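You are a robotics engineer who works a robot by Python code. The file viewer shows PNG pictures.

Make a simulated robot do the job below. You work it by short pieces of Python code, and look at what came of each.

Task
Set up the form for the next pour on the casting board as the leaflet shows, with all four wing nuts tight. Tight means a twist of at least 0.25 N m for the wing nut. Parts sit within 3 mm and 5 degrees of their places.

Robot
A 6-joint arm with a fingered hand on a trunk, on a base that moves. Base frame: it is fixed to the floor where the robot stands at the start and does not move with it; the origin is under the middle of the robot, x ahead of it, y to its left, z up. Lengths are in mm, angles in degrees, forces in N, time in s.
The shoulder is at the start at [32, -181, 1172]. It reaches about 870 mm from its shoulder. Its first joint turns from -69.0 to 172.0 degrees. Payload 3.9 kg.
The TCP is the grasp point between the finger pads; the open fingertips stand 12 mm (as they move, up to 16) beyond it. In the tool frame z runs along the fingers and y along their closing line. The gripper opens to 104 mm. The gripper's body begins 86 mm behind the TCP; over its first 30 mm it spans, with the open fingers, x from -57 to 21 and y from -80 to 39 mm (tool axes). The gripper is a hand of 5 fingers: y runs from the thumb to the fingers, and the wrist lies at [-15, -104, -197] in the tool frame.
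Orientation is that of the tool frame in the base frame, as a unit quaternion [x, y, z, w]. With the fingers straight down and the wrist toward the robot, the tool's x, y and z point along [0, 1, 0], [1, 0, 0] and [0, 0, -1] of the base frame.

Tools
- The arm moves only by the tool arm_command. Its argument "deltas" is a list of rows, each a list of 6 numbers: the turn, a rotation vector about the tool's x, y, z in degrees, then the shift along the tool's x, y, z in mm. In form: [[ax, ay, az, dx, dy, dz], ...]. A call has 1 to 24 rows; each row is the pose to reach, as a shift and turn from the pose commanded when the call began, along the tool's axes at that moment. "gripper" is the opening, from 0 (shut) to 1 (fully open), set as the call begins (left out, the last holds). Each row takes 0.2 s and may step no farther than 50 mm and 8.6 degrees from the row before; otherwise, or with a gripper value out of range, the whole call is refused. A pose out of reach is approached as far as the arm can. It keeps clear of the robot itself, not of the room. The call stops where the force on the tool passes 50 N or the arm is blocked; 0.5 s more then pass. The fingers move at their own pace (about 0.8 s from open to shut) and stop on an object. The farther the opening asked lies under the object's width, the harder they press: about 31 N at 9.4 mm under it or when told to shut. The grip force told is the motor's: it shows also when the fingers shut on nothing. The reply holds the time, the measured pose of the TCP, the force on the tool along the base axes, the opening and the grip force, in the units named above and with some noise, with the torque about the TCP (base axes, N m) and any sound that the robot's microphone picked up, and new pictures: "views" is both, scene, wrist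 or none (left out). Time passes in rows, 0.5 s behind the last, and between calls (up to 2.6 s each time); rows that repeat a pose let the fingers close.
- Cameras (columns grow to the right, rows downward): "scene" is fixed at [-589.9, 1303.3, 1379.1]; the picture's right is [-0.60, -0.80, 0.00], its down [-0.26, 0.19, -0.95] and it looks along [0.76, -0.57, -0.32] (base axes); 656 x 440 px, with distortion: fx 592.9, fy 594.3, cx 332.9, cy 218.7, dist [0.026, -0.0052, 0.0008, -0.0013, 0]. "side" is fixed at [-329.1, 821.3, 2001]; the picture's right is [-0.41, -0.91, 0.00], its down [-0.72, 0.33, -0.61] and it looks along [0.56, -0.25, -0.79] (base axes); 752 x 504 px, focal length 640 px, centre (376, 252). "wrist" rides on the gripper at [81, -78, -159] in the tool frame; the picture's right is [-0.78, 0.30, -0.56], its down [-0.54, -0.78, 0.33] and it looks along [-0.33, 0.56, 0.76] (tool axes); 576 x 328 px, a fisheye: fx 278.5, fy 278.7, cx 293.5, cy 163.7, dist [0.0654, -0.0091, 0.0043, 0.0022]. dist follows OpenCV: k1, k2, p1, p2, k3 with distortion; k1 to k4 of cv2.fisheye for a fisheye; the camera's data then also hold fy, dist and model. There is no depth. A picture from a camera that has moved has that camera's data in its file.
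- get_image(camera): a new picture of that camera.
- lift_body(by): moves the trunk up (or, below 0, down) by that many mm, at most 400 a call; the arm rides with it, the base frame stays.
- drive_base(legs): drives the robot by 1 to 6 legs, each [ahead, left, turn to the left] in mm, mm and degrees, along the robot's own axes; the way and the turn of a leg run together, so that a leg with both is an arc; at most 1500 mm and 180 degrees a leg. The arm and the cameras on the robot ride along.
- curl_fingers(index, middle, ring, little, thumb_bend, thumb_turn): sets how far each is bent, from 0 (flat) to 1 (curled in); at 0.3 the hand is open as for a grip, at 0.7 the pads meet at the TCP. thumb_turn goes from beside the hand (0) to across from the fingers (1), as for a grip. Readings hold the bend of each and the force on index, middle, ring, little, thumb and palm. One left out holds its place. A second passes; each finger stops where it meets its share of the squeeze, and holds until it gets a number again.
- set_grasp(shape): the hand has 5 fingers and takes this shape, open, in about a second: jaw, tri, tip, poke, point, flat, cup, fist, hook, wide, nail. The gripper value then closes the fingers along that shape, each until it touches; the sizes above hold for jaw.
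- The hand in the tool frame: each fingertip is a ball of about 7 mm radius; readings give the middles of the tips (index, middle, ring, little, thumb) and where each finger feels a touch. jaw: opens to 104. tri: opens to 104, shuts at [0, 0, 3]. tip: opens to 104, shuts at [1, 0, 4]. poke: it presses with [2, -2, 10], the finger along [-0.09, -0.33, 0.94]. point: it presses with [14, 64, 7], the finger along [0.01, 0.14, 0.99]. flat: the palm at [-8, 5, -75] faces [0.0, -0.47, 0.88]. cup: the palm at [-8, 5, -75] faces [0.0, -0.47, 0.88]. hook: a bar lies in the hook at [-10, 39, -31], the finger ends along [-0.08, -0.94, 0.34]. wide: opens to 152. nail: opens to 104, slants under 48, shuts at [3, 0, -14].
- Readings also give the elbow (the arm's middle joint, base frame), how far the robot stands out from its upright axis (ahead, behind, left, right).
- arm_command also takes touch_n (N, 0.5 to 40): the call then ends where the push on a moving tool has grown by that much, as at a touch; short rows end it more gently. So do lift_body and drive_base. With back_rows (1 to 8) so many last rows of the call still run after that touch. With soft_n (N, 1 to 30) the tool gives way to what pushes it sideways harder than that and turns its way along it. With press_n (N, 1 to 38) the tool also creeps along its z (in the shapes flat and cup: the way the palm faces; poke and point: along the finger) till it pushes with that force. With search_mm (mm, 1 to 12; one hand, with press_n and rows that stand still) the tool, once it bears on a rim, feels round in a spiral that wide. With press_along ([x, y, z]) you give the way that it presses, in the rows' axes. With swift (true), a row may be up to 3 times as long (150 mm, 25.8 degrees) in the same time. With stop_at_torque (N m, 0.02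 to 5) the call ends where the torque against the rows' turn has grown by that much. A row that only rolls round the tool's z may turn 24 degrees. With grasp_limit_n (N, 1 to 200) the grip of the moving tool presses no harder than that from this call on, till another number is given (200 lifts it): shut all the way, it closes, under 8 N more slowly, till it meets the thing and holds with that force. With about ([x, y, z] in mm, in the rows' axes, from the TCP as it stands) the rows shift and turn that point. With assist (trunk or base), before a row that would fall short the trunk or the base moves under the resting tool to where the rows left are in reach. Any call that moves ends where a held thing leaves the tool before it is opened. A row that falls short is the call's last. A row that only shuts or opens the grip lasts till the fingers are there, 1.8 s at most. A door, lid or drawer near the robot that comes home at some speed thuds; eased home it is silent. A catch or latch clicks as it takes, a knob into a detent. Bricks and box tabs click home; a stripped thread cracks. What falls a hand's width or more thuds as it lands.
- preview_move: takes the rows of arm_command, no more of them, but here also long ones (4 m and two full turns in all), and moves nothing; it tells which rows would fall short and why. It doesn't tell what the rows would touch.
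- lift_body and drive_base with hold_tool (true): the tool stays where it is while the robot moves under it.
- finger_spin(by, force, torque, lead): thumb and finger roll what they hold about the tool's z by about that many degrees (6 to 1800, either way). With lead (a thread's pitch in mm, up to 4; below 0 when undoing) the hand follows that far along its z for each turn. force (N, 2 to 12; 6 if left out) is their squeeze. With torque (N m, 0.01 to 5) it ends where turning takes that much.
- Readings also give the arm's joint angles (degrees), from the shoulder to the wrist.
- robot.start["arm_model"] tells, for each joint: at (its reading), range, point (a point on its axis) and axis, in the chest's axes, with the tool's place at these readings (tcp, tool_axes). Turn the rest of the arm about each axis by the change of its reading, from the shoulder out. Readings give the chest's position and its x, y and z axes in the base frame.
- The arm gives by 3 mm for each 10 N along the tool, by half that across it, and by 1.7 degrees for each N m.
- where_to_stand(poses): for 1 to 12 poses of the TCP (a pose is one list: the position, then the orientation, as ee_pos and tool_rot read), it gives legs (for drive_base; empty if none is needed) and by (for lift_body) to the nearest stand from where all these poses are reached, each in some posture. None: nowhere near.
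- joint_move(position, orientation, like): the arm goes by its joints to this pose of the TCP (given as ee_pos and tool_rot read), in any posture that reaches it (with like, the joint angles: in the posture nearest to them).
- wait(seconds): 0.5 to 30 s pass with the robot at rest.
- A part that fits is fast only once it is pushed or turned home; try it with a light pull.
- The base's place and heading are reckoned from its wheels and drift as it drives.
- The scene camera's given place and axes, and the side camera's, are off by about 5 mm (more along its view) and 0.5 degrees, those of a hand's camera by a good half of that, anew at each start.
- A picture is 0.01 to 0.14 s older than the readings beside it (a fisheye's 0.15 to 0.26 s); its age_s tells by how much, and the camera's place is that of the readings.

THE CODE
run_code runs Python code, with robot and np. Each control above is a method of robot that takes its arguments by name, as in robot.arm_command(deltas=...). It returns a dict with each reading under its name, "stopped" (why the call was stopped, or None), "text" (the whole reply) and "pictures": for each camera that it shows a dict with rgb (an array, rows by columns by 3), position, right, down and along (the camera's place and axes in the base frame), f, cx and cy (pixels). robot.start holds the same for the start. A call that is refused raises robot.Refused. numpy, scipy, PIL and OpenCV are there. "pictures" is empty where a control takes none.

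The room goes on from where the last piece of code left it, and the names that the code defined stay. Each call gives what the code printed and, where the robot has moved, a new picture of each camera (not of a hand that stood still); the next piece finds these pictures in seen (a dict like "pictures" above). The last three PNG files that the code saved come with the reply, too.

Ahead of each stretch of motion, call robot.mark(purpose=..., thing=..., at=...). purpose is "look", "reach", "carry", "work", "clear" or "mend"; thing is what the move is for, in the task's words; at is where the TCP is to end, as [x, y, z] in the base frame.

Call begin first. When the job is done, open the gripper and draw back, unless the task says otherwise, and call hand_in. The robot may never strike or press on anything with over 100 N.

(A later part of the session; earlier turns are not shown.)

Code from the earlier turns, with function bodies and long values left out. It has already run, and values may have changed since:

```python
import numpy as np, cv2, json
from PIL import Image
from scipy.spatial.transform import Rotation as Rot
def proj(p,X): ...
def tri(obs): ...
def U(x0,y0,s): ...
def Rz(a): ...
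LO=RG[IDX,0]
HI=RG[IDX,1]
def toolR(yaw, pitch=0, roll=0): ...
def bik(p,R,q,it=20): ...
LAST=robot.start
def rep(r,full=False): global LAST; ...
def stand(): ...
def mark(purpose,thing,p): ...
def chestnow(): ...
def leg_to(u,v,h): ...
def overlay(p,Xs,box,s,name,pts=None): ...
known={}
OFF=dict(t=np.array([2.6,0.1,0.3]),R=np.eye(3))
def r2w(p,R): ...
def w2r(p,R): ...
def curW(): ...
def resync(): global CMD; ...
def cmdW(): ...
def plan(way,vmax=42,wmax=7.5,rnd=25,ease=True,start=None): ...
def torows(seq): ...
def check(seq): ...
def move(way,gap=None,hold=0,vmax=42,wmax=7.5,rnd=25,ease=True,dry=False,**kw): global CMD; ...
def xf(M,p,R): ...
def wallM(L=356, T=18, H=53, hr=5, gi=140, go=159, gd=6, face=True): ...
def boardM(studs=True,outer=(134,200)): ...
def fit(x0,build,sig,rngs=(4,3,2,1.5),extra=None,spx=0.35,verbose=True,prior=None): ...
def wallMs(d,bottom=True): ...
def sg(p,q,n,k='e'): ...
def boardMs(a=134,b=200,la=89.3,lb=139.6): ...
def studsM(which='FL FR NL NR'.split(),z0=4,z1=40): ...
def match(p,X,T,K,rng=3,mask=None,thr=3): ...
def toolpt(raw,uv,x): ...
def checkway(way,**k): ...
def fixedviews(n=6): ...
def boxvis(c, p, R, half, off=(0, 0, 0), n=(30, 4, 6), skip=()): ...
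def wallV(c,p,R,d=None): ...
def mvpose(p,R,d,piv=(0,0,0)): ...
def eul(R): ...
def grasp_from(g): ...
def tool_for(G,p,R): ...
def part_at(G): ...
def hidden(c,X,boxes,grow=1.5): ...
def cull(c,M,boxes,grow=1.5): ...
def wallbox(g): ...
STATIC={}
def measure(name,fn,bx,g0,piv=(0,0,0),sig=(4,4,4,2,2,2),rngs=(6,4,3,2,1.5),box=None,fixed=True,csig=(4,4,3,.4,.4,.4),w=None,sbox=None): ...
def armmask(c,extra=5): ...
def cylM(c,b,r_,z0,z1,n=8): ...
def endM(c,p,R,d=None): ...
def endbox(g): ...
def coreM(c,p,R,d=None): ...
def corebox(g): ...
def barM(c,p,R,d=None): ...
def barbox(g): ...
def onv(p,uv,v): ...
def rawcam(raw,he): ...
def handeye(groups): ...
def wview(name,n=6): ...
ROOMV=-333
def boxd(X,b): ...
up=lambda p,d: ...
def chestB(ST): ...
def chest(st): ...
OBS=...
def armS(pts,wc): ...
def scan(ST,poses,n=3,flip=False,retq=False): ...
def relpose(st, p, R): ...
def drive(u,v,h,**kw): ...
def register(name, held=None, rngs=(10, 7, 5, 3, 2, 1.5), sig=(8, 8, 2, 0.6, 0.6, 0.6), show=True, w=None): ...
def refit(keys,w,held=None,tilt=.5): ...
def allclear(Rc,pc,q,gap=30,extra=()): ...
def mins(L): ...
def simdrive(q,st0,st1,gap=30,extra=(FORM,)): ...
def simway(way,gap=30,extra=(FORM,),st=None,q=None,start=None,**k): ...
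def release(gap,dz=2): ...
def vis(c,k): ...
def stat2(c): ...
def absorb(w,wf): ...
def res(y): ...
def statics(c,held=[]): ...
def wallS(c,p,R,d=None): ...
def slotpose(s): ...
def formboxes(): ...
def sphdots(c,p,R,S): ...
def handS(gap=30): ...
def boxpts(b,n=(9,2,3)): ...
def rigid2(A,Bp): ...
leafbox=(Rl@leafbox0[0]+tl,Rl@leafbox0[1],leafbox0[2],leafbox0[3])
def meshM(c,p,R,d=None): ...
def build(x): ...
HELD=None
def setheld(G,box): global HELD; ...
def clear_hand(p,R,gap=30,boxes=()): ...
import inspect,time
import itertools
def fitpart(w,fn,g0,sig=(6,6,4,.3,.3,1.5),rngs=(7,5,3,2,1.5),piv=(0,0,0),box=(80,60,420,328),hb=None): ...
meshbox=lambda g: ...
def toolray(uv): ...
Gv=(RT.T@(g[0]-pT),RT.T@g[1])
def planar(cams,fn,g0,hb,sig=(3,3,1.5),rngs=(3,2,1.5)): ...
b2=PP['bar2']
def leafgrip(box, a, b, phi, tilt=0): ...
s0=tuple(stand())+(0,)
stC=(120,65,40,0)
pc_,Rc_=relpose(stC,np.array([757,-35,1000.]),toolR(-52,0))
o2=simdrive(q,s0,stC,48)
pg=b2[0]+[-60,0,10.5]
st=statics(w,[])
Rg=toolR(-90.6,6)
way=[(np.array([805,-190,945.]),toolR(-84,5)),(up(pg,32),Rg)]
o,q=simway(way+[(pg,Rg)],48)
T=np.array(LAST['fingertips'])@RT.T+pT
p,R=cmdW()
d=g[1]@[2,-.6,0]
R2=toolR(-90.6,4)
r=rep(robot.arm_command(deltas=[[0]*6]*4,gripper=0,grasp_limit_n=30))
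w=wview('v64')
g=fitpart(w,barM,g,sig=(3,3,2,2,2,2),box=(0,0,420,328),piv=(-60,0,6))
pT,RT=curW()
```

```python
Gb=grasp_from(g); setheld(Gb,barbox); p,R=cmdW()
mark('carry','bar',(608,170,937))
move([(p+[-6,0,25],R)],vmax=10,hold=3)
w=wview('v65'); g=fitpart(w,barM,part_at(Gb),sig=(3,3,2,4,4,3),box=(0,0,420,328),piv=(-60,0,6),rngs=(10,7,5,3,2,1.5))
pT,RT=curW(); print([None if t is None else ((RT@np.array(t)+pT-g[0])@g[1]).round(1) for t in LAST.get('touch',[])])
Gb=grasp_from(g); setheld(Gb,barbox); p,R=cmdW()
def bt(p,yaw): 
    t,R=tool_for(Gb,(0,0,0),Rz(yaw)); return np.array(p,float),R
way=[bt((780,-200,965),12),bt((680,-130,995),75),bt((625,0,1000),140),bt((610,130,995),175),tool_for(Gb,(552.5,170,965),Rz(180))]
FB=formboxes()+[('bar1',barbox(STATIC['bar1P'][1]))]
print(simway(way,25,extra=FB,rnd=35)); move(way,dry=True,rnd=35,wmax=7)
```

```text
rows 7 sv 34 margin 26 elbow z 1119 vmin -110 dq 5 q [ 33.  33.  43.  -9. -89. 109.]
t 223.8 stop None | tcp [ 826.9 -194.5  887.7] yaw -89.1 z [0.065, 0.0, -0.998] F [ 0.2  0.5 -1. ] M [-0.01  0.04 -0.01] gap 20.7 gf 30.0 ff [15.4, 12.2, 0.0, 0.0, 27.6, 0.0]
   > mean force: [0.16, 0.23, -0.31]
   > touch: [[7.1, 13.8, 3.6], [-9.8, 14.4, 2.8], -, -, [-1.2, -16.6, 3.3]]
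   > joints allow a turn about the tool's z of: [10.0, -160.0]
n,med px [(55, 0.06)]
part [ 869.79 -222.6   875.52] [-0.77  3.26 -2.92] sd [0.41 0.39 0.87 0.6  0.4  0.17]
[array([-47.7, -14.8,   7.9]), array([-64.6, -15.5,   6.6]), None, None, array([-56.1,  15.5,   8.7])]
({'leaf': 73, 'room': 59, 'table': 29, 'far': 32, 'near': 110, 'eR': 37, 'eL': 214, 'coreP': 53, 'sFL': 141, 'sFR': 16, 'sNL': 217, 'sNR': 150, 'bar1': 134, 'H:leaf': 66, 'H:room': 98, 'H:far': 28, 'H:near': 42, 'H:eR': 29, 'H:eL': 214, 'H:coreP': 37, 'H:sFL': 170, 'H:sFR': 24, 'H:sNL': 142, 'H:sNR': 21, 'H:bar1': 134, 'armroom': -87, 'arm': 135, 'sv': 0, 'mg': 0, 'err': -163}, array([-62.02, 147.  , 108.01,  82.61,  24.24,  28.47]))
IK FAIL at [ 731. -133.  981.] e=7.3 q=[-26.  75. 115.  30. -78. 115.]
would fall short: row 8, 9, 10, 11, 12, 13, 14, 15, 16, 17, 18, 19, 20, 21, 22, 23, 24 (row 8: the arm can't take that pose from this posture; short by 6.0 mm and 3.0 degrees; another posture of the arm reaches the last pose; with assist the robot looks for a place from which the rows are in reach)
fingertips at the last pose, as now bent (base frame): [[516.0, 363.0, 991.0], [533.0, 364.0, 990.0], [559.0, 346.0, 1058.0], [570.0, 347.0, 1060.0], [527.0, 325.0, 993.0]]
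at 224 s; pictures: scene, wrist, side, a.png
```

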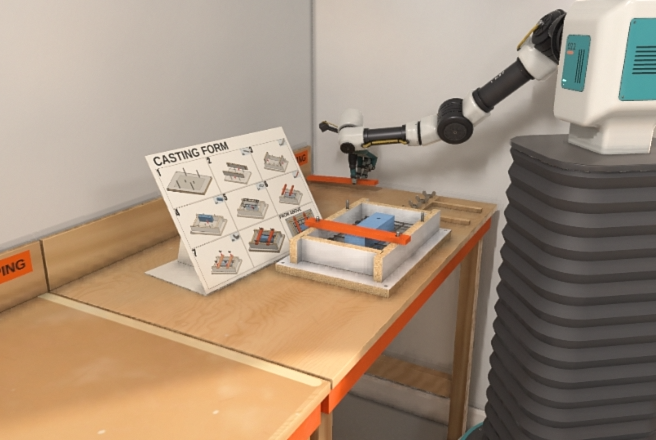

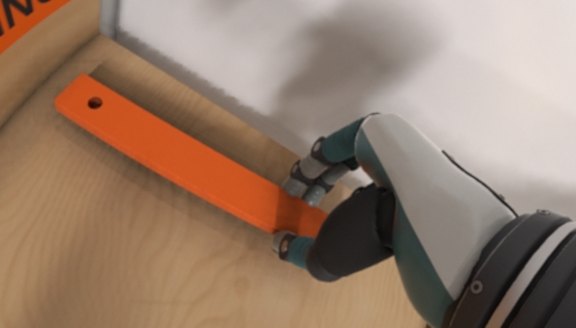

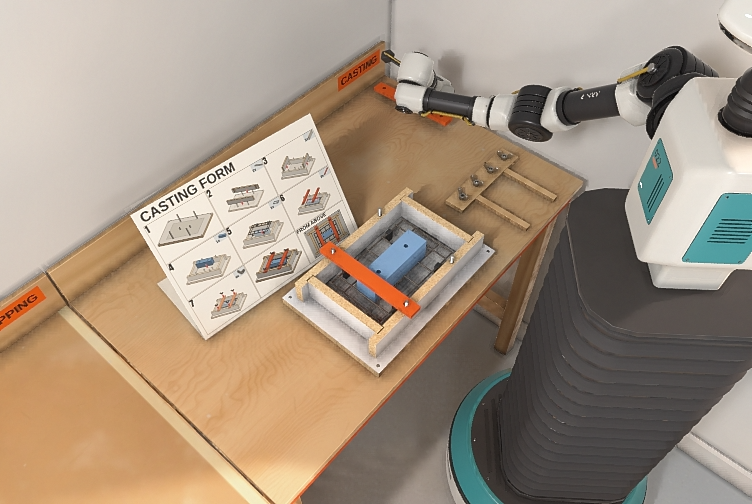

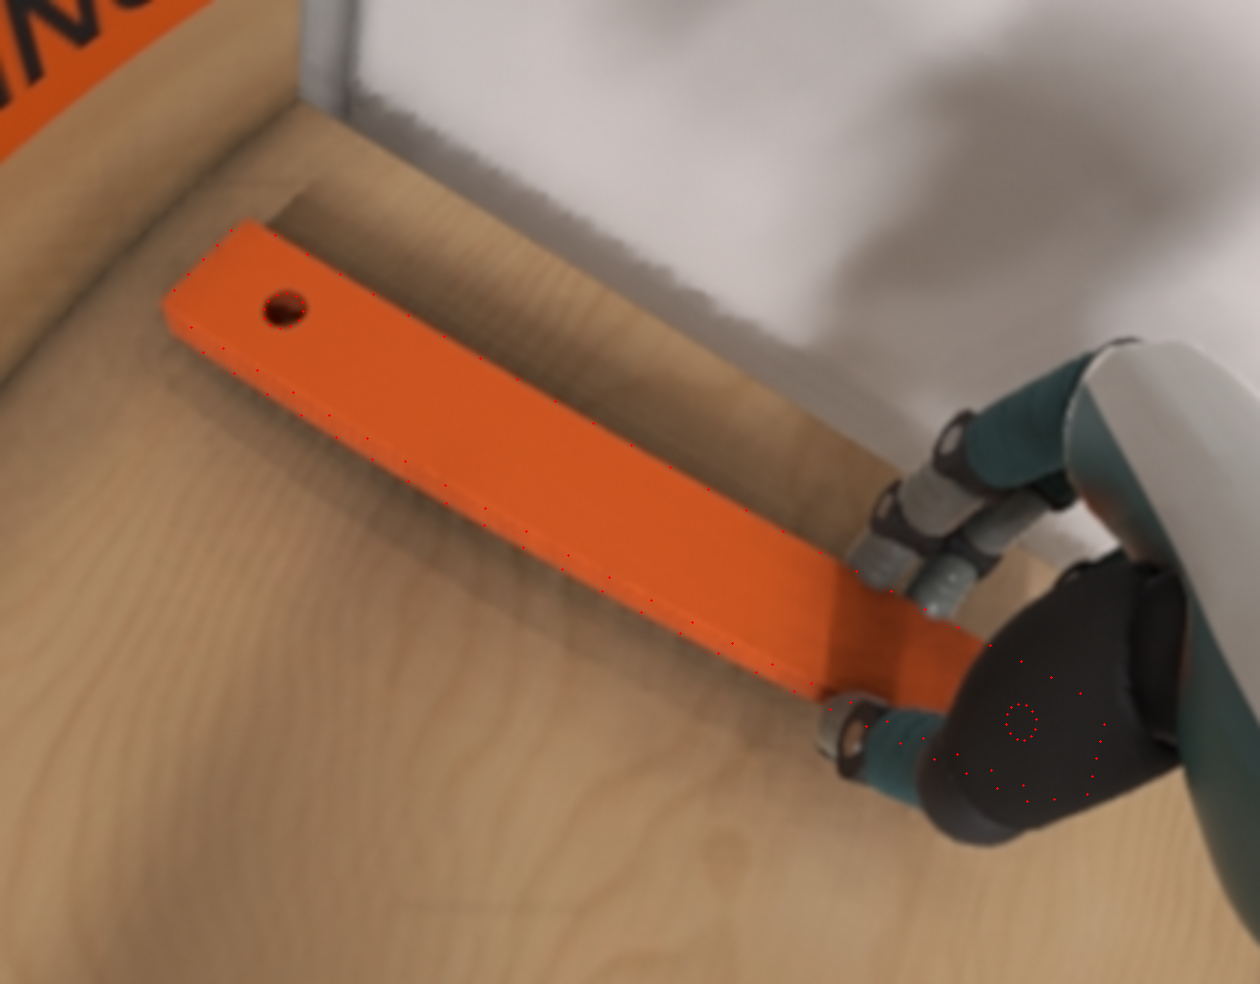

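```python
Rc,pc=chestnow()
def evalposes(P,Rs,gap=25,q0=None):
    N=len(P); rr=[w2r(p,R) for p,R in zip(P,Rs)]
    pr=np.array([Rc.T@(p-pc) for p,R in rr]); Rr=np.array([Rc.T@R for p,R in rr])
    yaw=np.array([(np.degrees(np.arctan2(R[1,1],R[0,1]))-stand()[2]+180)%360-180 for R in Rs])
    q=np.tile([25,30,95,15,-70,0.],(N,1)); q[:,5]=-yaw
    if q0 is not None: q=q0
    q,e,sv,pts,wc=bik(pr,Rr,q,30); mg=np.minimum(q-LO,HI-q).min(1)
    X,r_=armS(pts,wc); X=X@Rc.T+pc+OFF['t']; cl=(X[...,1]-ROOMV-r_).min(1)
    for b in OBS: cl=np.minimum(cl,(boxd(X,b)-r_).min(1))
    S=handS(gap); Xh=np.einsum('nij,kj->nki',np.array(Rs),S[:,:3])+np.array(P)[:,None]
    hc=np.minimum((boxd(Xh,leafbox)-S[:,3]).min(1),(Xh[...,1]-ROOMV-S[:,3]).min(1))
    if HELD is not None:
        Xh=np.einsum('nij,kj->nki',np.array(Rs),HELD)+np.array(P)[:,None]; hc=np.minimum(hc,np.minimum(boxd(Xh,leafbox).min(1),Xh[...,1].min(1)-ROOMV))
    sv=np.where(e>1,-1,sv); return q,sv,mg,cl,hc
UV=np.array(list(itertools.product(np.arange(540,841,20),np.arange(-240,261,20))),float)
Ys=np.arange(15,181,15); SS=[];QQ=[]
for y_ in Ys:
    R_=bt((0,0,0),y_)[1]; q,sv,mg,cl,hc=evalposes([np.array([u,v,995.]) for u,v in UV],[R_]*len(UV))
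    s_=np.min([sv/5,mg,cl/5,hc/5],0); SS.append(s_); QQ.append(q); i=np.argmax(s_); print(y_,UV[i],s_[i].round(1),(s_>7).sum(),q[i].round(0))
D=np.linalg.norm(UV[:,None]-UV[None],axis=2)
pen=lambda s:np.where(s<5,1e6,200*np.maximum(0,12-s)**2/10)
c=np.linalg.norm(UV-cmdW()[0][:2],axis=1)**2/30+pen(SS[0]); BK=[]
for k in range(1,len(Ys)):
    dq=np.abs(QQ[k-1][:,None]-QQ[k][None]).max(2)
    T=c[:,None]+D**2/30+dq**2/3; BK.append(T.argmin(0)); c=T.min(0)+pen(SS[k])
c=c+np.linalg.norm(UV-[608,170],axis=1)**2/10; i=c.argmin(); path=[i]
for b in BK[::-1]: path.append(b[path[-1]])
path=path[::-1]
for k,i in enumerate(path): print(Ys[k],UV[i],SS[k][i].round(1),QQ[k][i].round(0))
```

```text
15 [840. -60.] 14.9 46 [  41.   22.   59.  -18. -100.   97.]
30 [840. -40.] 16.9 68 [ 37.  22.  66. -16. -96.  85.]
45 [820. -20.] 18.6 85 [ 30.  23.  78. -12. -94.  74.]
60 [840. -20.] 18.3 101 [ 30.  26.  78.  -3. -86.  61.]
75 [840. -20.] 17.8 99 [ 27.  31.  81.   8. -81.  49.]
90 [600. 120.] 14.9 89 [  9.  -8. 120. -23. -95.  30.]
105 [600. 140.] 15.0 89 [ 10.  -6. 120. -13. -95.  19.]
120 [660. 120.] 15.1 97 [ 14.  15. 114.  15. -92.  16.]
135 [740.  60.] 15.8 111 [ 18.  36.  99.  44. -81.   2.]
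150 [760.  60.] 15.7 123 [ 26.  36.  88.  53. -84. -18.]
165 [640. 120.] 15.3 120 [ 17.  27. 109.  51. -95. -18.]
180 [640. 100.] 15.4 110 [ 19.  31. 105.  63. -98. -31.]
15 [ 840. -200.] 12.9 [ 28.  40.  68.   0. -97.  95.]
30 [ 840. -160.] 14.2 [ 25.  39.  75.   2. -94.  85.]
45 [ 840. -120.] 15.2 [ 23.  38.  80.   4. -89.  75.]
60 [ 840. -100.] 15.3 [ 21.  39.  83.  10. -84.  64.]
75 [840. -80.] 14.1 [ 20.  41.  85.  18. -78.  51.]
90 [840. -60.] 13.6 [ 20.  42.  85.  27. -74.  36.]
105 [820. -40.] 10.1 [ 18.  44.  89.  37. -72.  24.]
120 [780.   0.] 10.0 [ 15.  43.  96.  43. -74.  14.]
135 [740.  40.] 12.5 [ 15.  40. 100.  48. -79.   3.]
150 [700.  80.] 14.6 [ 17.  35. 103.  51. -85.  -8.]
165 [660. 120.] 12.5 [ 20.  27. 105.  52. -94. -20.]
180 [620. 160.] 11.1 [  23.   17.  104.   50. -104.  -31.]
at 224 s; pictures: none, as the robot has not moved
```

```python
way=[bt((820,-205,955),8),bt((828,-135,995),42),bt((832,-75,1000),85),bt((785,-12,1000),120),bt((700,78,998),150),bt((622,158,990),177),tool_for(Gb,(552.5,170,967),Rz(180))]
o,q=simway(way,25,extra=FB,rnd=30); print(o,q)
assert o['sv']>30 and o['mg']>4 and o['H:leaf']>35 and o['armroom']>40 and o['err']==0
move(way,rnd=30,wmax=7.5,vmax=36,hold=3)
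w=wview('v66'); g=fitpart(w,barM,part_at(Gb),sig=(3,3,2,4,4,3),box=(0,0,420,328),piv=(-60,0,6),rngs=(10,7,5,3,2,1.5))
pT,RT=curW(); Gv=(RT.T@(g[0]-pT),RT.T@g[1]); print(Gv[0],Gb[0])
wf=register('v66',held=barbox(g),w=w,rngs=(14,10,7,5,3,2,1.5),sig=(12,12,3,.6,.6,1))
```

```text
{'leaf': 63, 'room': 59, 'table': 30, 'far': 41, 'near': 139, 'eR': 59, 'eL': 177, 'coreP': 46, 'sFL': 108, 'sFR': 25, 'sNL': 182, 'sNR': 140, 'bar1': 101, 'H:leaf': 45, 'H:room': 98, 'H:far': 41, 'H:near': 41, 'H:eR': 57, 'H:eL': 204, 'H:coreP': 39, 'H:sFL': 132, 'H:sFR': 18, 'H:sNL': 132, 'H:sNR': 18, 'H:bar1': 122, 'armroom': 36, 'arm': 89, 'sv': 52, 'mg': 12, 'err': 0} [  21.69   13.62  104.18   45.38 -103.2   -32.96]
Traceback (most recent call last):
  File "code147", line 3, in <module>
    assert o['sv']>30 and o['mg']>4 and o['H:leaf']>35 and o['armroom']>40 and o['err']==0
           ^^^^^^^^^^^^^^^^^^^^^^^^^^^^^^^^^^^^^^^^^^^^^^^^^^^^^^^^^^^^^^^^^^^^^^^^^^^^^^^
AssertionError
at 224 s; pictures: none, as the robot has not moved
```

```python
bestw=None
for a,b_,c_ in itertools.product([(835,-65),(845,-65),(845,-55)],[(800,-10),(810,-15),(790,0),(800,0)],[(700,78),(715,70),(715,60)]):
    way=[bt((820,-205,955),8),bt((830,-130,995),42),bt(a+(1000,),85),bt(b_+(1000,),120),bt(c_+(998,),150),bt((622,158,990),177),tool_for(Gb,(552.5,170,967),Rz(180))]
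    o,q=simway(way,25,extra=(),rnd=30); s_=min(o['armroom'],o['H:leaf'],o['leaf'])
    if bestw is None or s_>bestw[0]: bestw=(s_,way,o,(a,b_,c_))
print(bestw[0],bestw[2:]); way=bestw[1]; o=bestw[2]
assert o['sv']>30 and o['mg']>4 and bestw[0]>40 and o['err']==0
move(way,rnd=30,wmax=7.5,vmax=36,hold=3)
w=wview('v66'); g=fitpart(w,barM,part_at(Gb),sig=(3,3,2,4,4,3),box=(0,0,420,328),piv=(-60,0,6),rngs=(10,7,5,3,2,1.5))
pT,RT=curW(); Gv=(RT.T@(g[0]-pT),RT.T@g[1]); print(Gv[0],Gb[0])
wf=register('v66',held=barbox(g),w=w,rngs=(14,10,7,5,3,2,1.5),sig=(12,12,3,.6,.6,1))
```

```text
41 ({'leaf': 63, 'room': 59, 'table': 30, 'H:leaf': 41, 'H:room': 98, 'armroom': 56, 'arm': 89, 'sv': 52, 'mg': 12, 'err': 0}, ((835, -65), (810, -15), (700, 78)))
rows 29 sv 57 margin 12 elbow z 1048 vmin -191 dq 12 q [  22.   14.  104.   45. -103.  -33.]
t 229.6 stop None | tcp [641.5 164.1 989.6] yaw 82.0 z [-0.124, -0.024, -0.992] F [-0.9  0.3 -0.7] M [-0.02  0.03  0.04] gap 20.2 gf 30.1 ff [15.4, 12.9, 0.1, 0.1, 28.1, 0.1]
   > touch: [[10.2, 12.8, 3.6], [-8.2, 13.6, 2.6], -, -, [-0.3, -15.0, 3.2]]
   > joints allow a turn about the tool's z of: [130.0, -40.0]
t 230.9 stop None | tcp [608.  197.5 975.7] yaw 91.3 z [-0.124, -0.045, -0.991] F [ 0.3 -0.1 -0.1] M [ 0.   -0.04 -0.01] gap 20.4 gf 30.1 ff [16.8, 11.5, 0.0, 0.1, 28.3, 0.1]
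   > mean force: [-0.12, -0.02, -0.3]
   > touch: [[9.6, 14.0, 4.5], [-9.7, 13.2, 3.6], -, -, [0.5, -15.9, 3.4]]
   > joints allow a turn about the tool's z of: [60.0, -30.0]
n,med px [(64, 0.1)]
part [549.8  172.73 968.03] [-178.73    0.75    4.13] sd [0.38 0.33 0.9  0.38 0.35 0.15]
[54.59 -1.74 16.55] [52.45 -1.69 17.48]
n,med px [(291, 0.3)]
reg: tcp shift [1.9 0.7 0.9] rot [-0.32  0.    0.05] OFF [  1.18 -20.69   2.72] [-0.04 -0.04 -1.36]
at 231 s; pictures: scene, wrist, side, a.png
```

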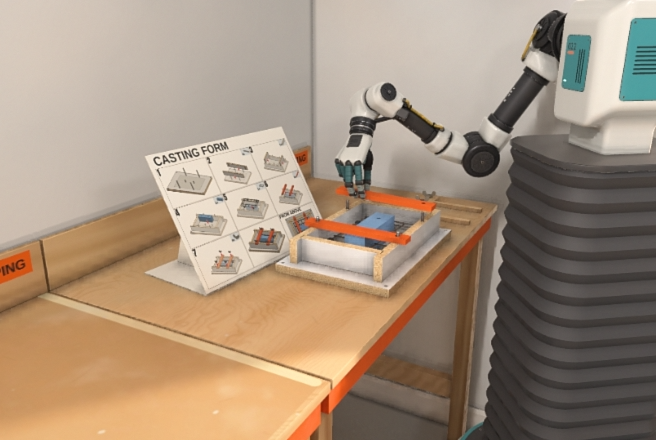

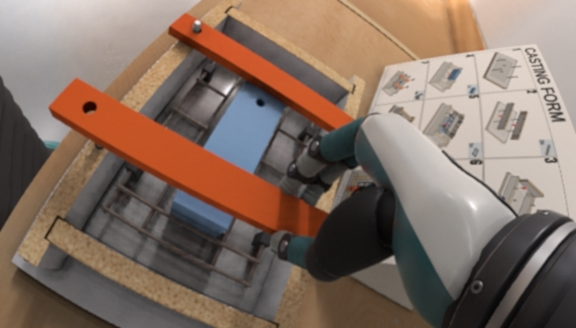

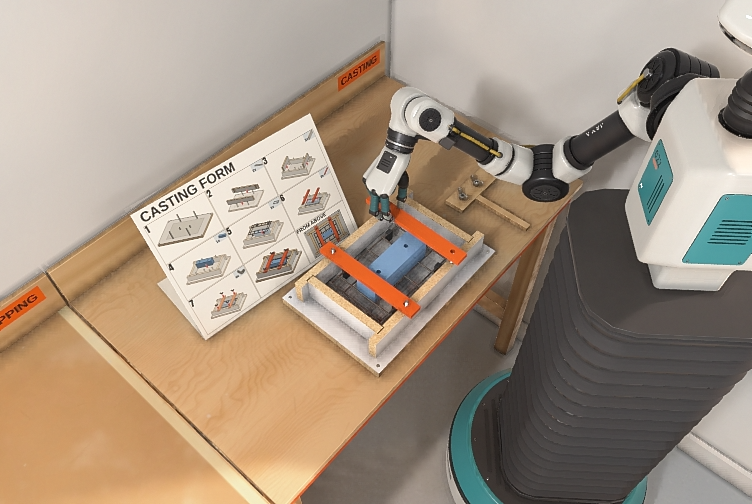

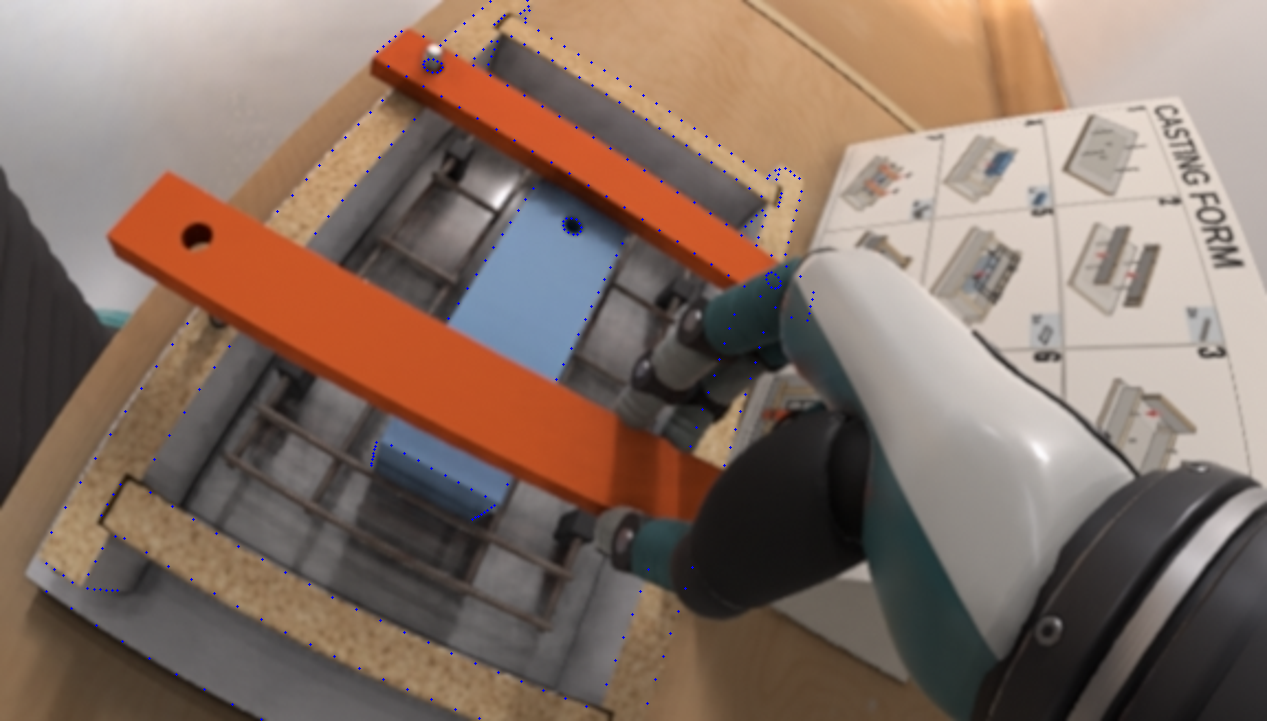

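```python
pT,RT=curW(); g=(pT+RT@Gv[0],RT@Gv[1]); print(g[0],eul(g[1]))
wf,g=measure('v67',barM,barbox,g,piv=(0,0,6),sig=(3,3,3,3,2,2),box=(30,40,430,328),sbox=60)
s,c=fixedviews()
def studpts(k,z0=926.5,z1=949,r=4,c0=None):
    b=known['base'+k] if c0 is None else c0; t=np.linspace(0,2*np.pi,16,endpoint=False)
    return np.array([[b[0]+r*np.cos(a),b[1]+r*np.sin(a),z] for z in(z1,) for a in t])
ims=[]
for cam in (s,c):
    row=[]
    for k in ('FL','NL','FR','NR'):
        u=proj(cam,known['base'+k]+[0,0,72])[0].round().astype(int); overlay(cam,[(studpts(k),(0,255,0))],(u[0]-10,u[1]-10,u[0]+10,u[1]+10),16,'t.png'); row.append(np.array(Image.open('t.png')))
    ims.append(np.hstack(row))
import os; os.remove('t.png'); Image.fromarray(np.vstack(ims)).save('c.png')
```

```text
[551.7  173.42 968.93] [-178.69    0.75    4.13]
n,med px [(286, 0.29), (63, 0.18), (52, 0.61), (74, 0.29)]
cam [-0.69  0.62 -0.66 -0.18  0.02 -0.  ] part [548.6  174.95 965.45] ypr [-179.07    1.63    2.1 ] sd [0.12 0.11 0.14 0.36 0.09 0.07]
at 231 s; pictures: a.png, b.png, c.png
```

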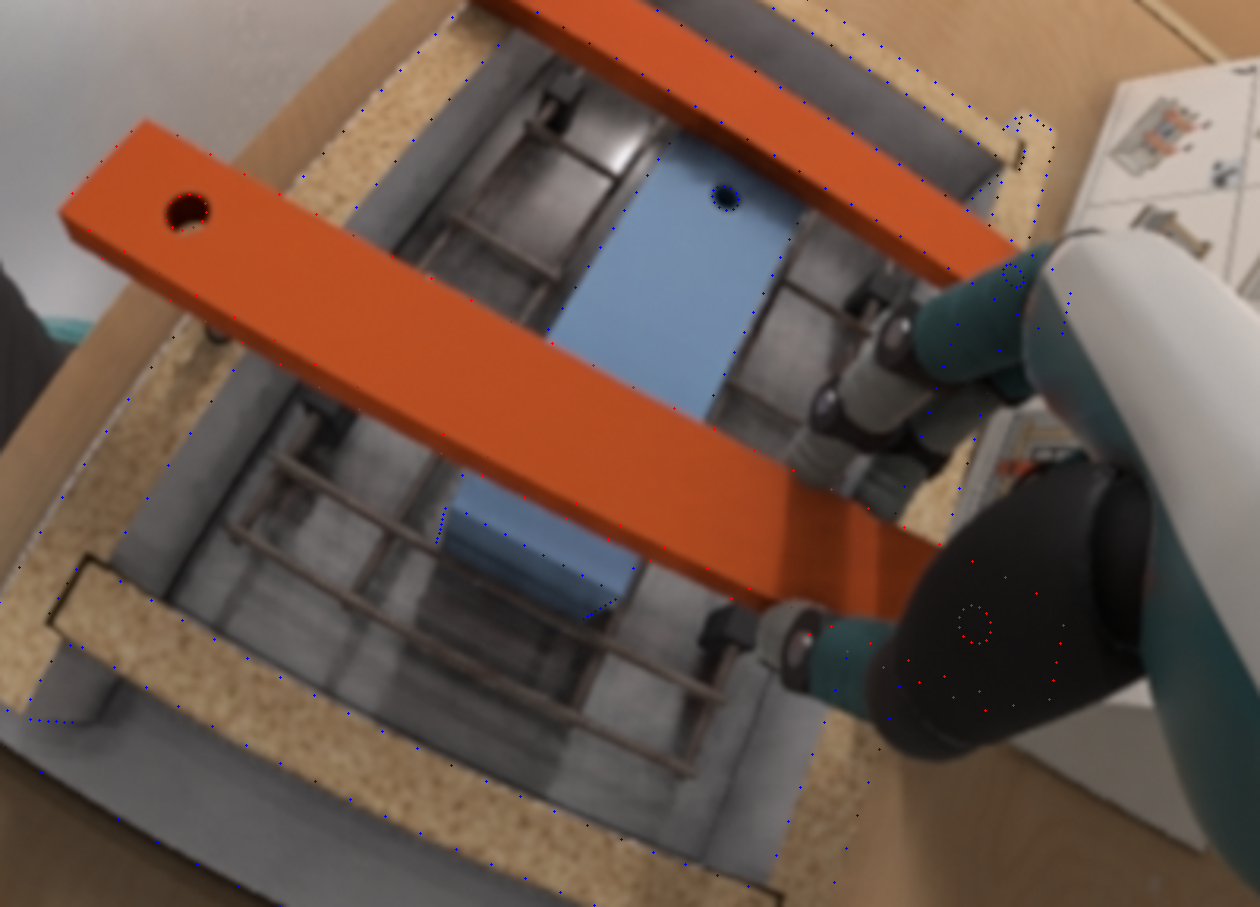

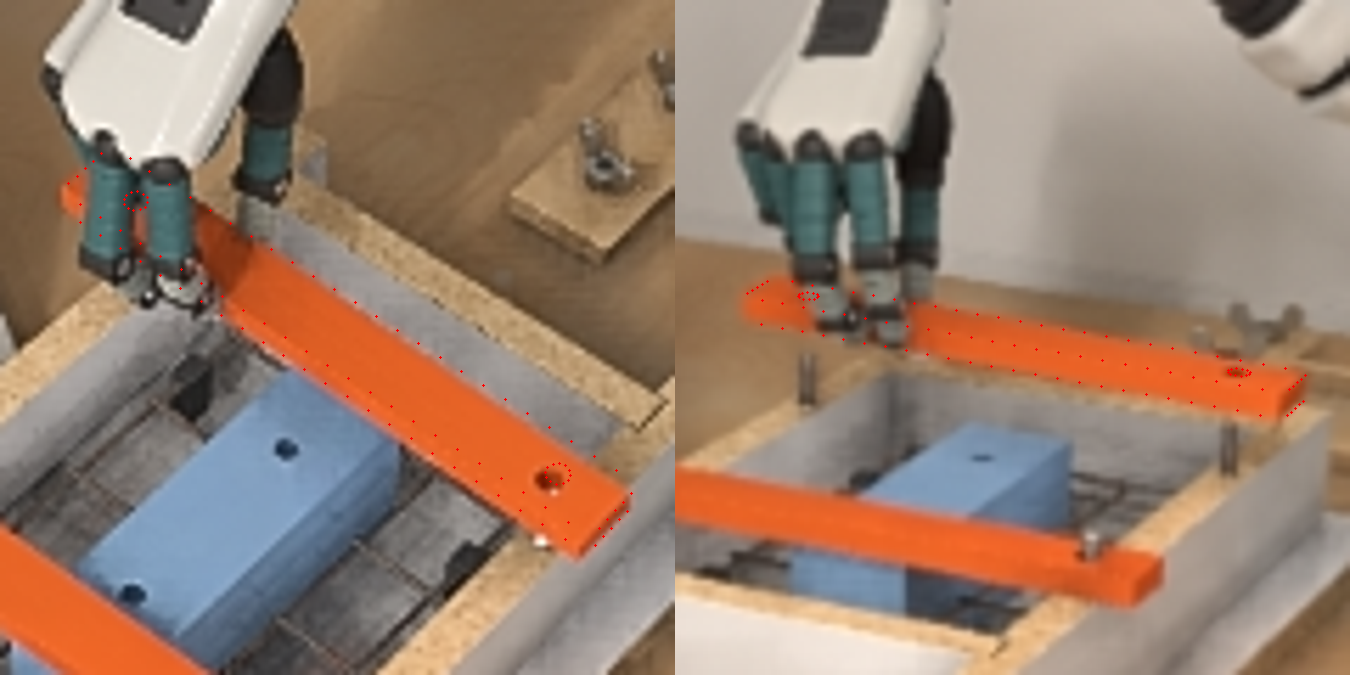

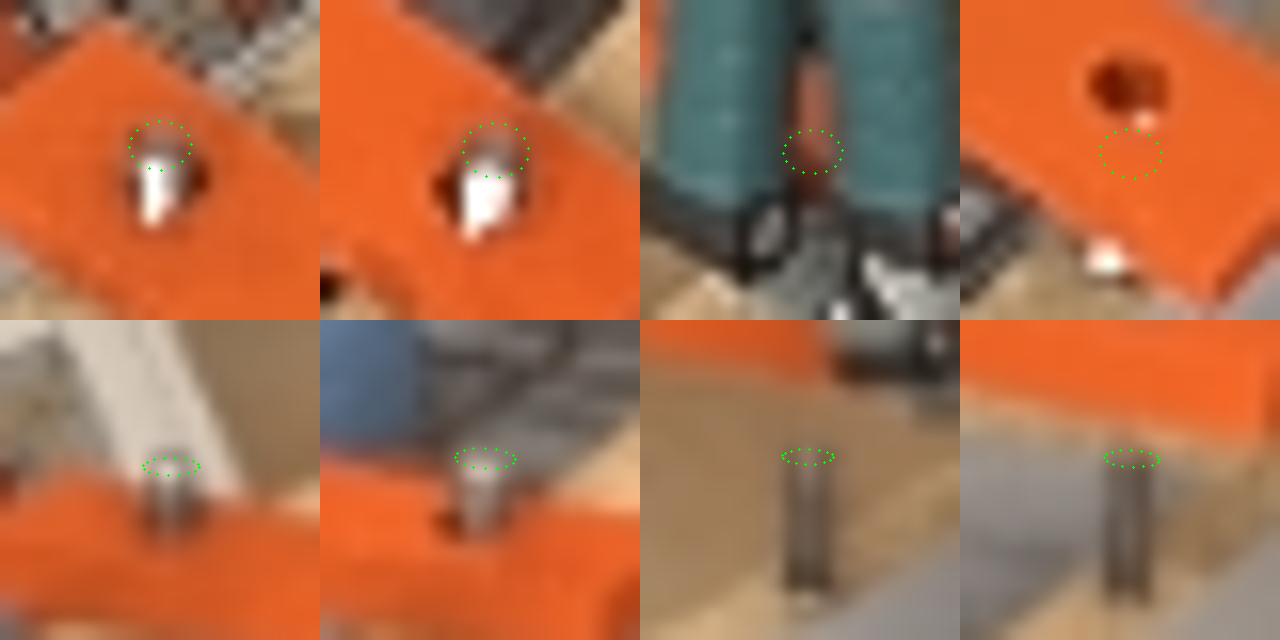

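```python
g0=mvpose(*g,np.array([0,2,-1,0,0,0.]))
wf,g=measure('v67',barM,barbox,g0,piv=(0,0,6),sig=(4,4,4,3,2,2),box=(30,40,430,328),sbox=60,rngs=(3,3,2,2,1.5))
```

```text
n,med px [(287, 0.29), (63, 0.17), (53, 0.63), (74, 0.29)]
cam [-0.52  0.63 -0.65 -0.17 -0.01  0.01] part [548.6  174.99 965.41] ypr [-179.06    1.62    2.01] sd [0.12 0.11 0.14 0.35 0.09 0.07]
at 231 s; pictures: a.png, b.png
```

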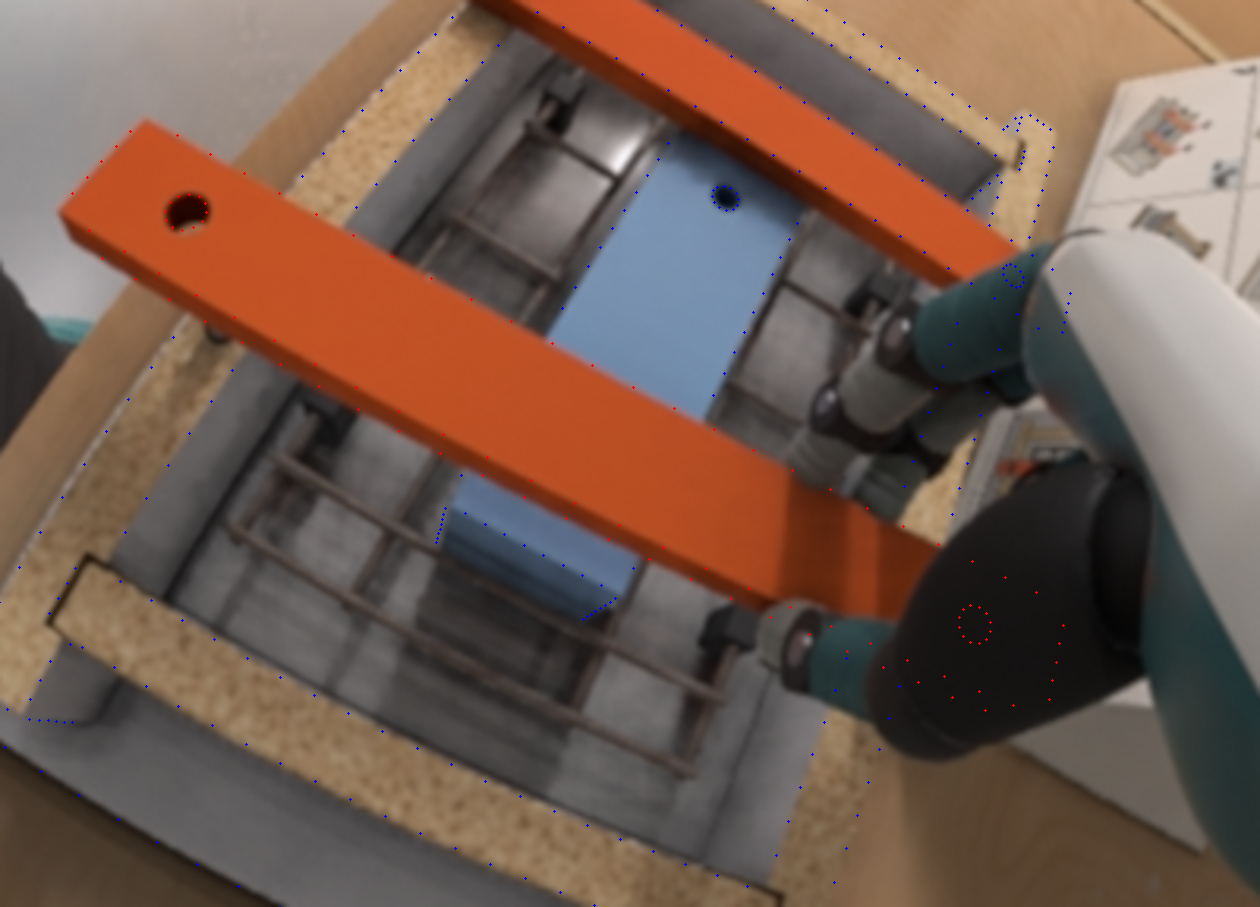

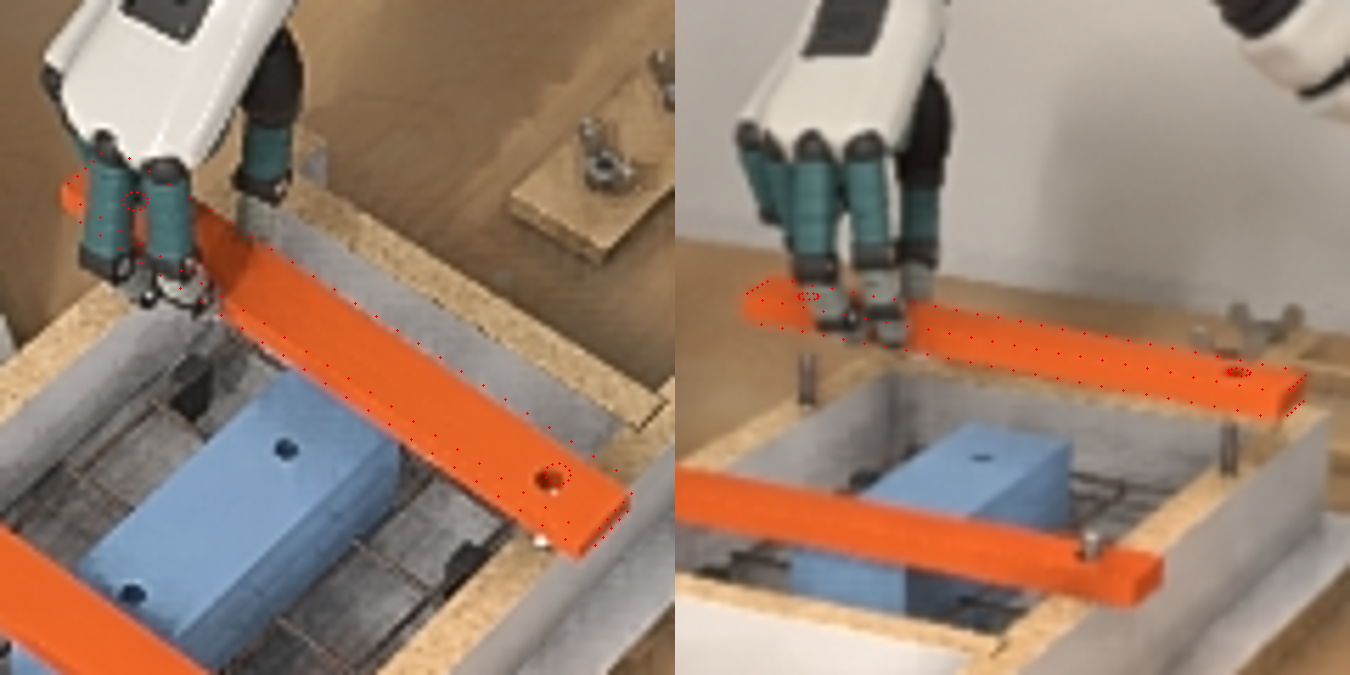

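```python
s,c=fixedviews(10)
def fitcams(cams,g0,rngs=(3,3,2,1.5),sig=(4,4,4,3,2,2),d=None):
    mods=[barM(c_,*g0,d) for c_ in cams]
    x,sd=fit(np.zeros(6),lambda x:[(c_,xf(m,*mvpose(*g0,x,(0,0,6)))) for c_,m in zip(cams,mods)],sig,rngs=rngs); g=mvpose(*g0,x,(0,0,6))
    print(g[0],eul(g[1]),'holes',g[0]+g[1]@[99.4,0,0],g[0]+g[1]@[-99.4,0,0],sd); return g
for cams in ([s,c],[wf,s],[wf,c],[wf]): gg=fitcams(cams,g)
def blob(cam,X,r=5):
    u=proj(cam,X)[0]; x0,y0=np.round(u).astype(int); im=cam['rgb'][y0-r:y0+r+1,x0-r:x0+r+1].astype(float)
    d=np.clip(np.median(im[...,0])-im[...,0]-25,0,None); yy,xx=np.mgrid[-r:r+1,-r:r+1]
    return np.array([x0+(d*xx).sum()/d.sum(),y0+(d*yy).sum()/d.sum()])
H=g[0]+g[1]@[99.4,0,11.2]
ob=[(s,blob(s,H,4)),(c,blob(c,H,3)),(wf,U(30,40,3.15)(187,212))]
print(H,[o[1]-proj(o[0],H)[0] for o in ob],tri(ob))
ims=[]
for cam in (s,c,wf):
    u=proj(cam,H)[0].round().astype(int); r=20 if cam is not wf else 45; overlay(cam,[(xf(barM(cam,*g),*g)[0],(0,255,0))],(u[0]-r,u[1]-r,u[0]+r,u[1]+r),225/r,'t.png'); ims.append(np.array(Image.open('t.png')))
os.remove('t.png'); Image.fromarray(np.hstack(ims)).save('c.png')
```

```text
n,med px [(64, 0.16), (71, 0.22)]
[548.59 176.67 966.22] [179.03   1.71   1.55] holes [449.25 178.35 963.26] [647.93 174.99 969.18] [0.23 0.31 0.22 0.65 0.14 0.23]
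n,med px [(63, 0.19), (59, 0.53)]
[548.43 175.47 964.23] [-178.89    1.13    1.77] holes [449.07 173.54 962.28] [647.79 177.39 966.19] [0.17 0.12 0.27 0.42 0.19 0.09]
n,med px [(63, 0.23), (73, 0.22)]
[548.62 174.76 965.77] [-179.11    1.74    2.25] holes [449.28 173.21 962.75] [647.96 176.31 968.8 ] [0.13 0.09 0.14 0.37 0.1  0.07]
n,med px [(64, 0.11)]
[551.27 173.53 968.26] [-178.83    0.98    4.24] holes [451.91 171.5  966.57] [650.64 175.56 969.96] [0.4  0.25 0.69 0.39 0.39 0.15]
[448.93 173.75 973.79] [array([-1.05,  0.52]), array([ 0.19, -2.24]), array([0.29, 0.04])] (array([449.45, 174.51, 976.54]), [array([ 0.8, -1.3]), array([-0.4,  1.2]), array([ 0.3, -2.7])])
at 231 s; pictures: c.png
```

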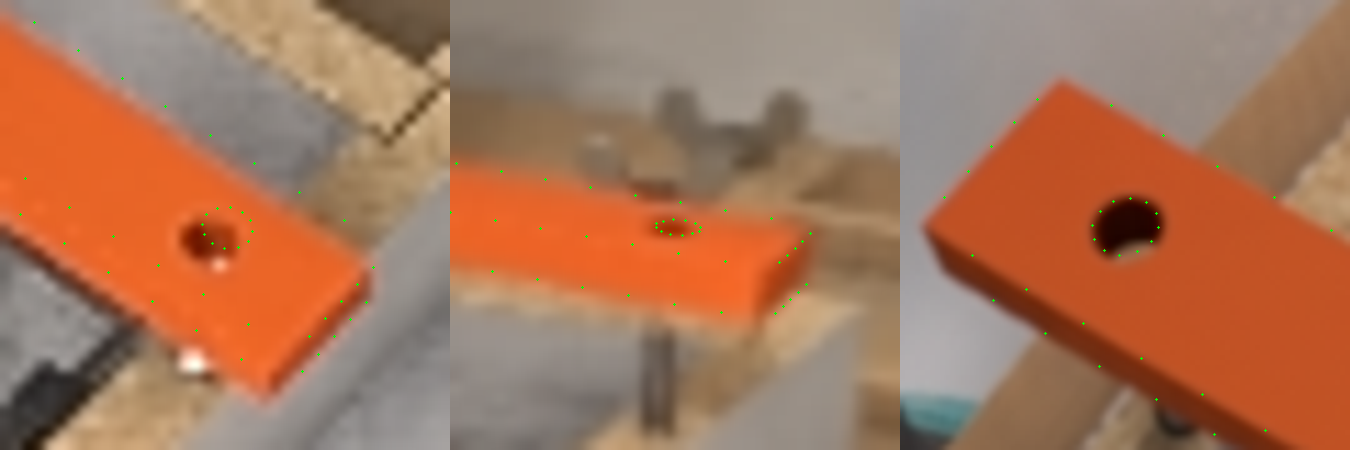

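```python
r=rep(robot.wait(seconds=.6)); print(r['fingertips'])
wf,_=measure('v68',None,None,None,w=None); s,c=fixedviews(10)
for cams in ([s,c],[wf,s],[wf,c],[wf],[wf,s,c]): gg=fitcams(cams,g,rngs=(5,3,3,2,1.5))
overlay(wf,[(xf(barM(wf,*gg),*gg)[0],(0,255,0))],(30,40,430,328),3.15,'a.png')
```

```text
t 231.5 stop None | tcp [608.1 197.3 975.8] yaw 91.3 z [-0.124, -0.045, -0.991] F [-0.4  0.6 -0.7] M [-0.   -0.05  0.03] gap 20.6 gf 30.0 ff [16.9, 11.3, 0.0, 0.0, 28.4, 0.0]
   > mean force: [0.08, 0.09, -0.76]
   > touch: [[8.9, 14.5, 4.5], [-9.4, 12.7, 3.3], -, -, [1.8, -16.2, 2.6]]
[[9.2, 17.7, 4.9], [-9.5, 18.3, 3.7], [-25.3, -4.3, -66.0], [-36.6, -4.7, -69.3], [0.7, -21.1, 3.4]]
cam [-0.3   1.98  0.73 -0.26 -0.18 -0.06] sd [0.31 0.2  0.17 0.05 0.06 0.04]
n,med px [(63, 0.09), (73, 0.25)]
[548.87 177.38 966.12] [178.57   2.17   1.78] holes [449.57 179.86 962.36] [648.17 174.9  969.88] [0.22 0.3  0.22 0.67 0.14 0.22]
n,med px [(20, 0.68), (63, 0.11)]
[550.57 177.62 966.35] [179.98   4.24   0.26] holes [451.44 177.65 959.  ] [649.7  177.58 973.7 ] [0.24 0.12 0.24 0.8  0.23 0.11]
n,med px [(21, 0.62), (75, 0.25)]
[548.7  176.9  966.23] [-178.23    2.39   -0.26] holes [449.43 173.84 962.08] [647.97 179.96 970.38] [0.19 0.13 0.16 0.62 0.12 0.14]
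n,med px [(21, 0.73)]
[547.2  176.39 965.69] [-177.52    3.11    3.38] holes [448.04 172.1  960.29] [646.36 180.68 971.09] [1.3  0.68 1.76 1.27 0.85 0.42]
n,med px [(64, 0.22), (63, 0.15), (73, 0.29)]
[549.06 177.69 966.55] [178.46   2.26   3.54] holes [449.78 180.36 962.62] [648.35 175.03 970.48] [0.11 0.07 0.13 0.35 0.09 0.06]
at 231 s; pictures: scene, wrist, side, a.png
```

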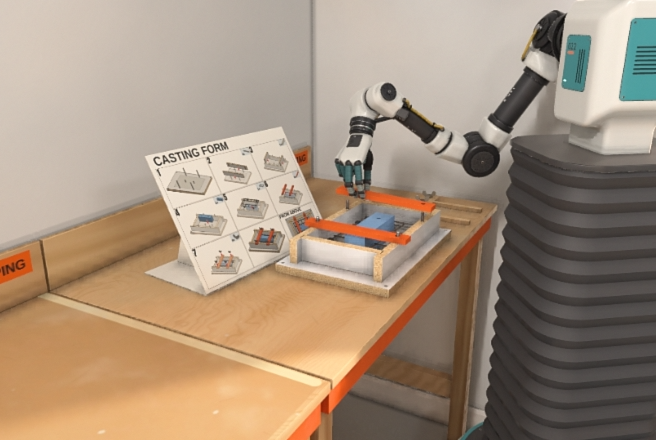

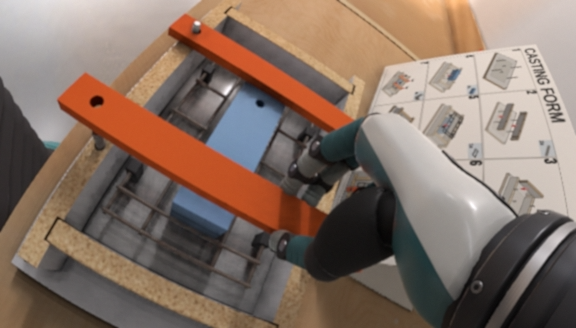

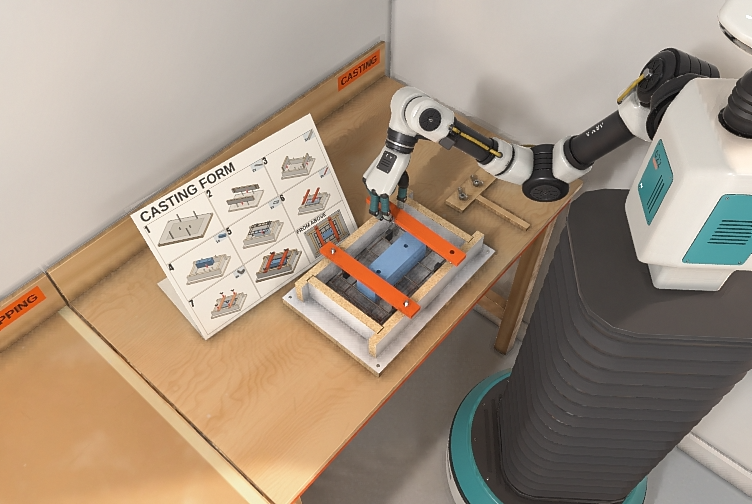

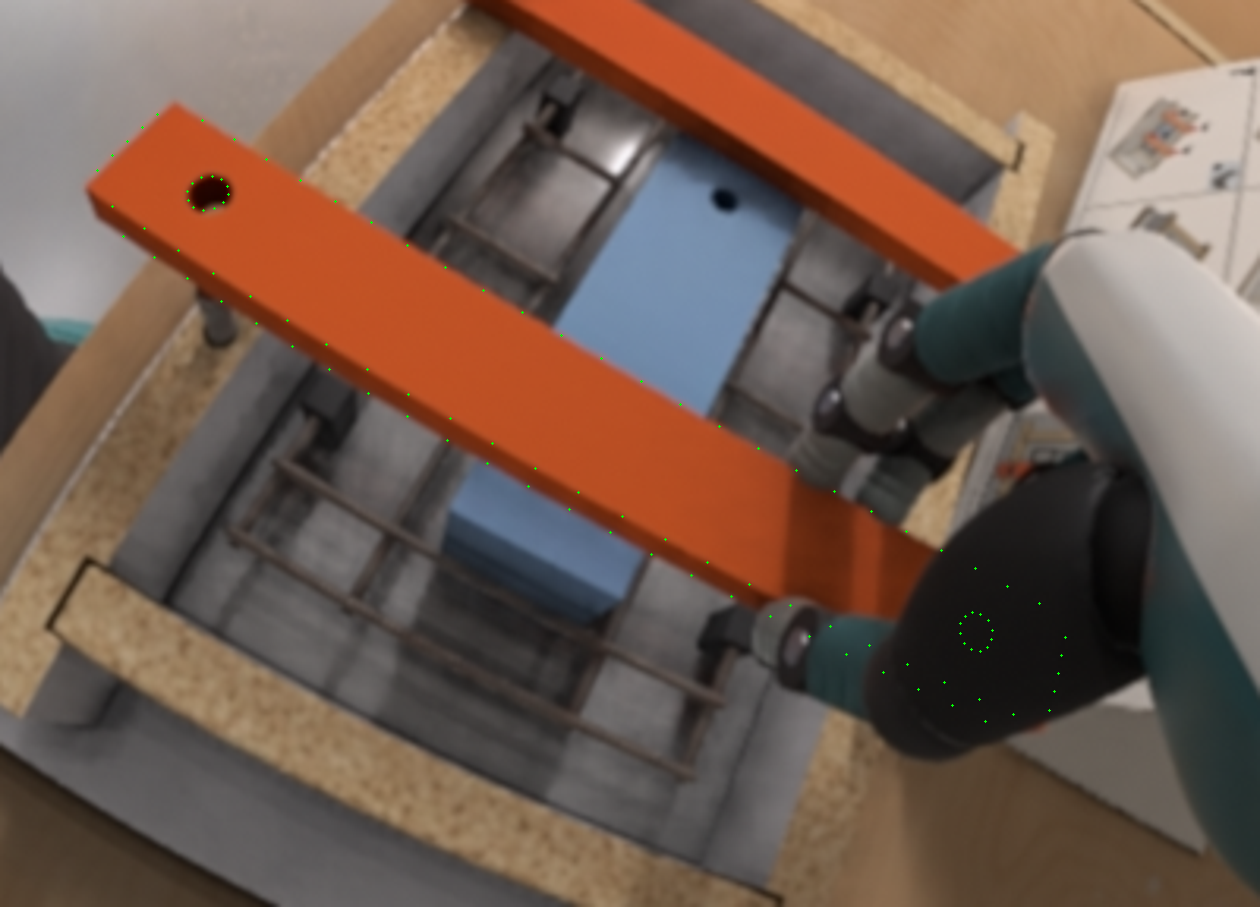

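```python
g=(gg[0],Rot.from_euler('ZYX',[eul(gg[1])[0],eul(gg[1])[1],2.5],degrees=True).as_matrix()); Gb=grasp_from(g)
RB=Rz(180)
move([tool_for(Gb,(552,170,958),RB),tool_for(Gb,(552,170,952.5),RB)],hold=4,vmax=5,wmax=1.5,rnd=2,ease=False)
def barnow(name,g0,rngs=(7,5,3,2,1.5)):
    wf,_=measure(name,None,None,None); s,c=fixedviews(8)
    g=fitcams([s,c],g0,rngs=(3,2,1.5)); g=fitcams([wf,s,c],g,rngs=(4,3,2,1.5))
    overlay(wf,[(xf(barM(wf,*g),*g)[0],(0,255,0))],(30,40,430,328),3.15,'a.png'); return g
g=barnow('v69',part_at(Gb))
```

```text
rows 8 sv 88 margin 13 elbow z 1051 vmin -68 dq 3 q [ 20.  17. 101.  52. -99. -35.]
t 233.1 stop None | tcp [611.7 190.7 958.2] yaw 93.0 z [-0.156, -0.01, -0.988] F [ 0.1 -0.  -0.5] M [ 0.02 -0.02  0.02] gap 19.4 gf 29.7 ff [16.2, 13.5, 0.0, 0.1, 29.7, 0.1]
   > mean force: [-0.4, -0.15, -0.7]
   > touch: [[10.9, 13.7, 3.9], [-9.8, 14.2, 3.5], -, -, [0.5, -15.1, 2.5]]
   > joints allow a turn about the tool's z of: [70.0, -30.0]
cam [-1.6   3.03 -0.96 -0.18 -0.05  0.01] sd [0.29 0.17 0.19 0.04 0.06 0.04]
n,med px [(53, 0.66), (75, 0.28)]
[549.74 169.63 953.92] [178.38  -2.22   0.46] holes [450.46 172.44 957.78] [649.03 166.83 950.07] [0.36 0.45 0.24 0.7  0.14 0.3 ]
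n,med px [(14, 0.55), (51, 0.6), (74, 0.35)]
[549.94 168.82 953.73] [178.09  -2.24   0.78] holes [450.67 172.13 957.62] [649.21 165.51 949.85] [0.26 0.13 0.15 0.64 0.11 0.12]
at 233 s; pictures: scene, wrist, side, a.png
```

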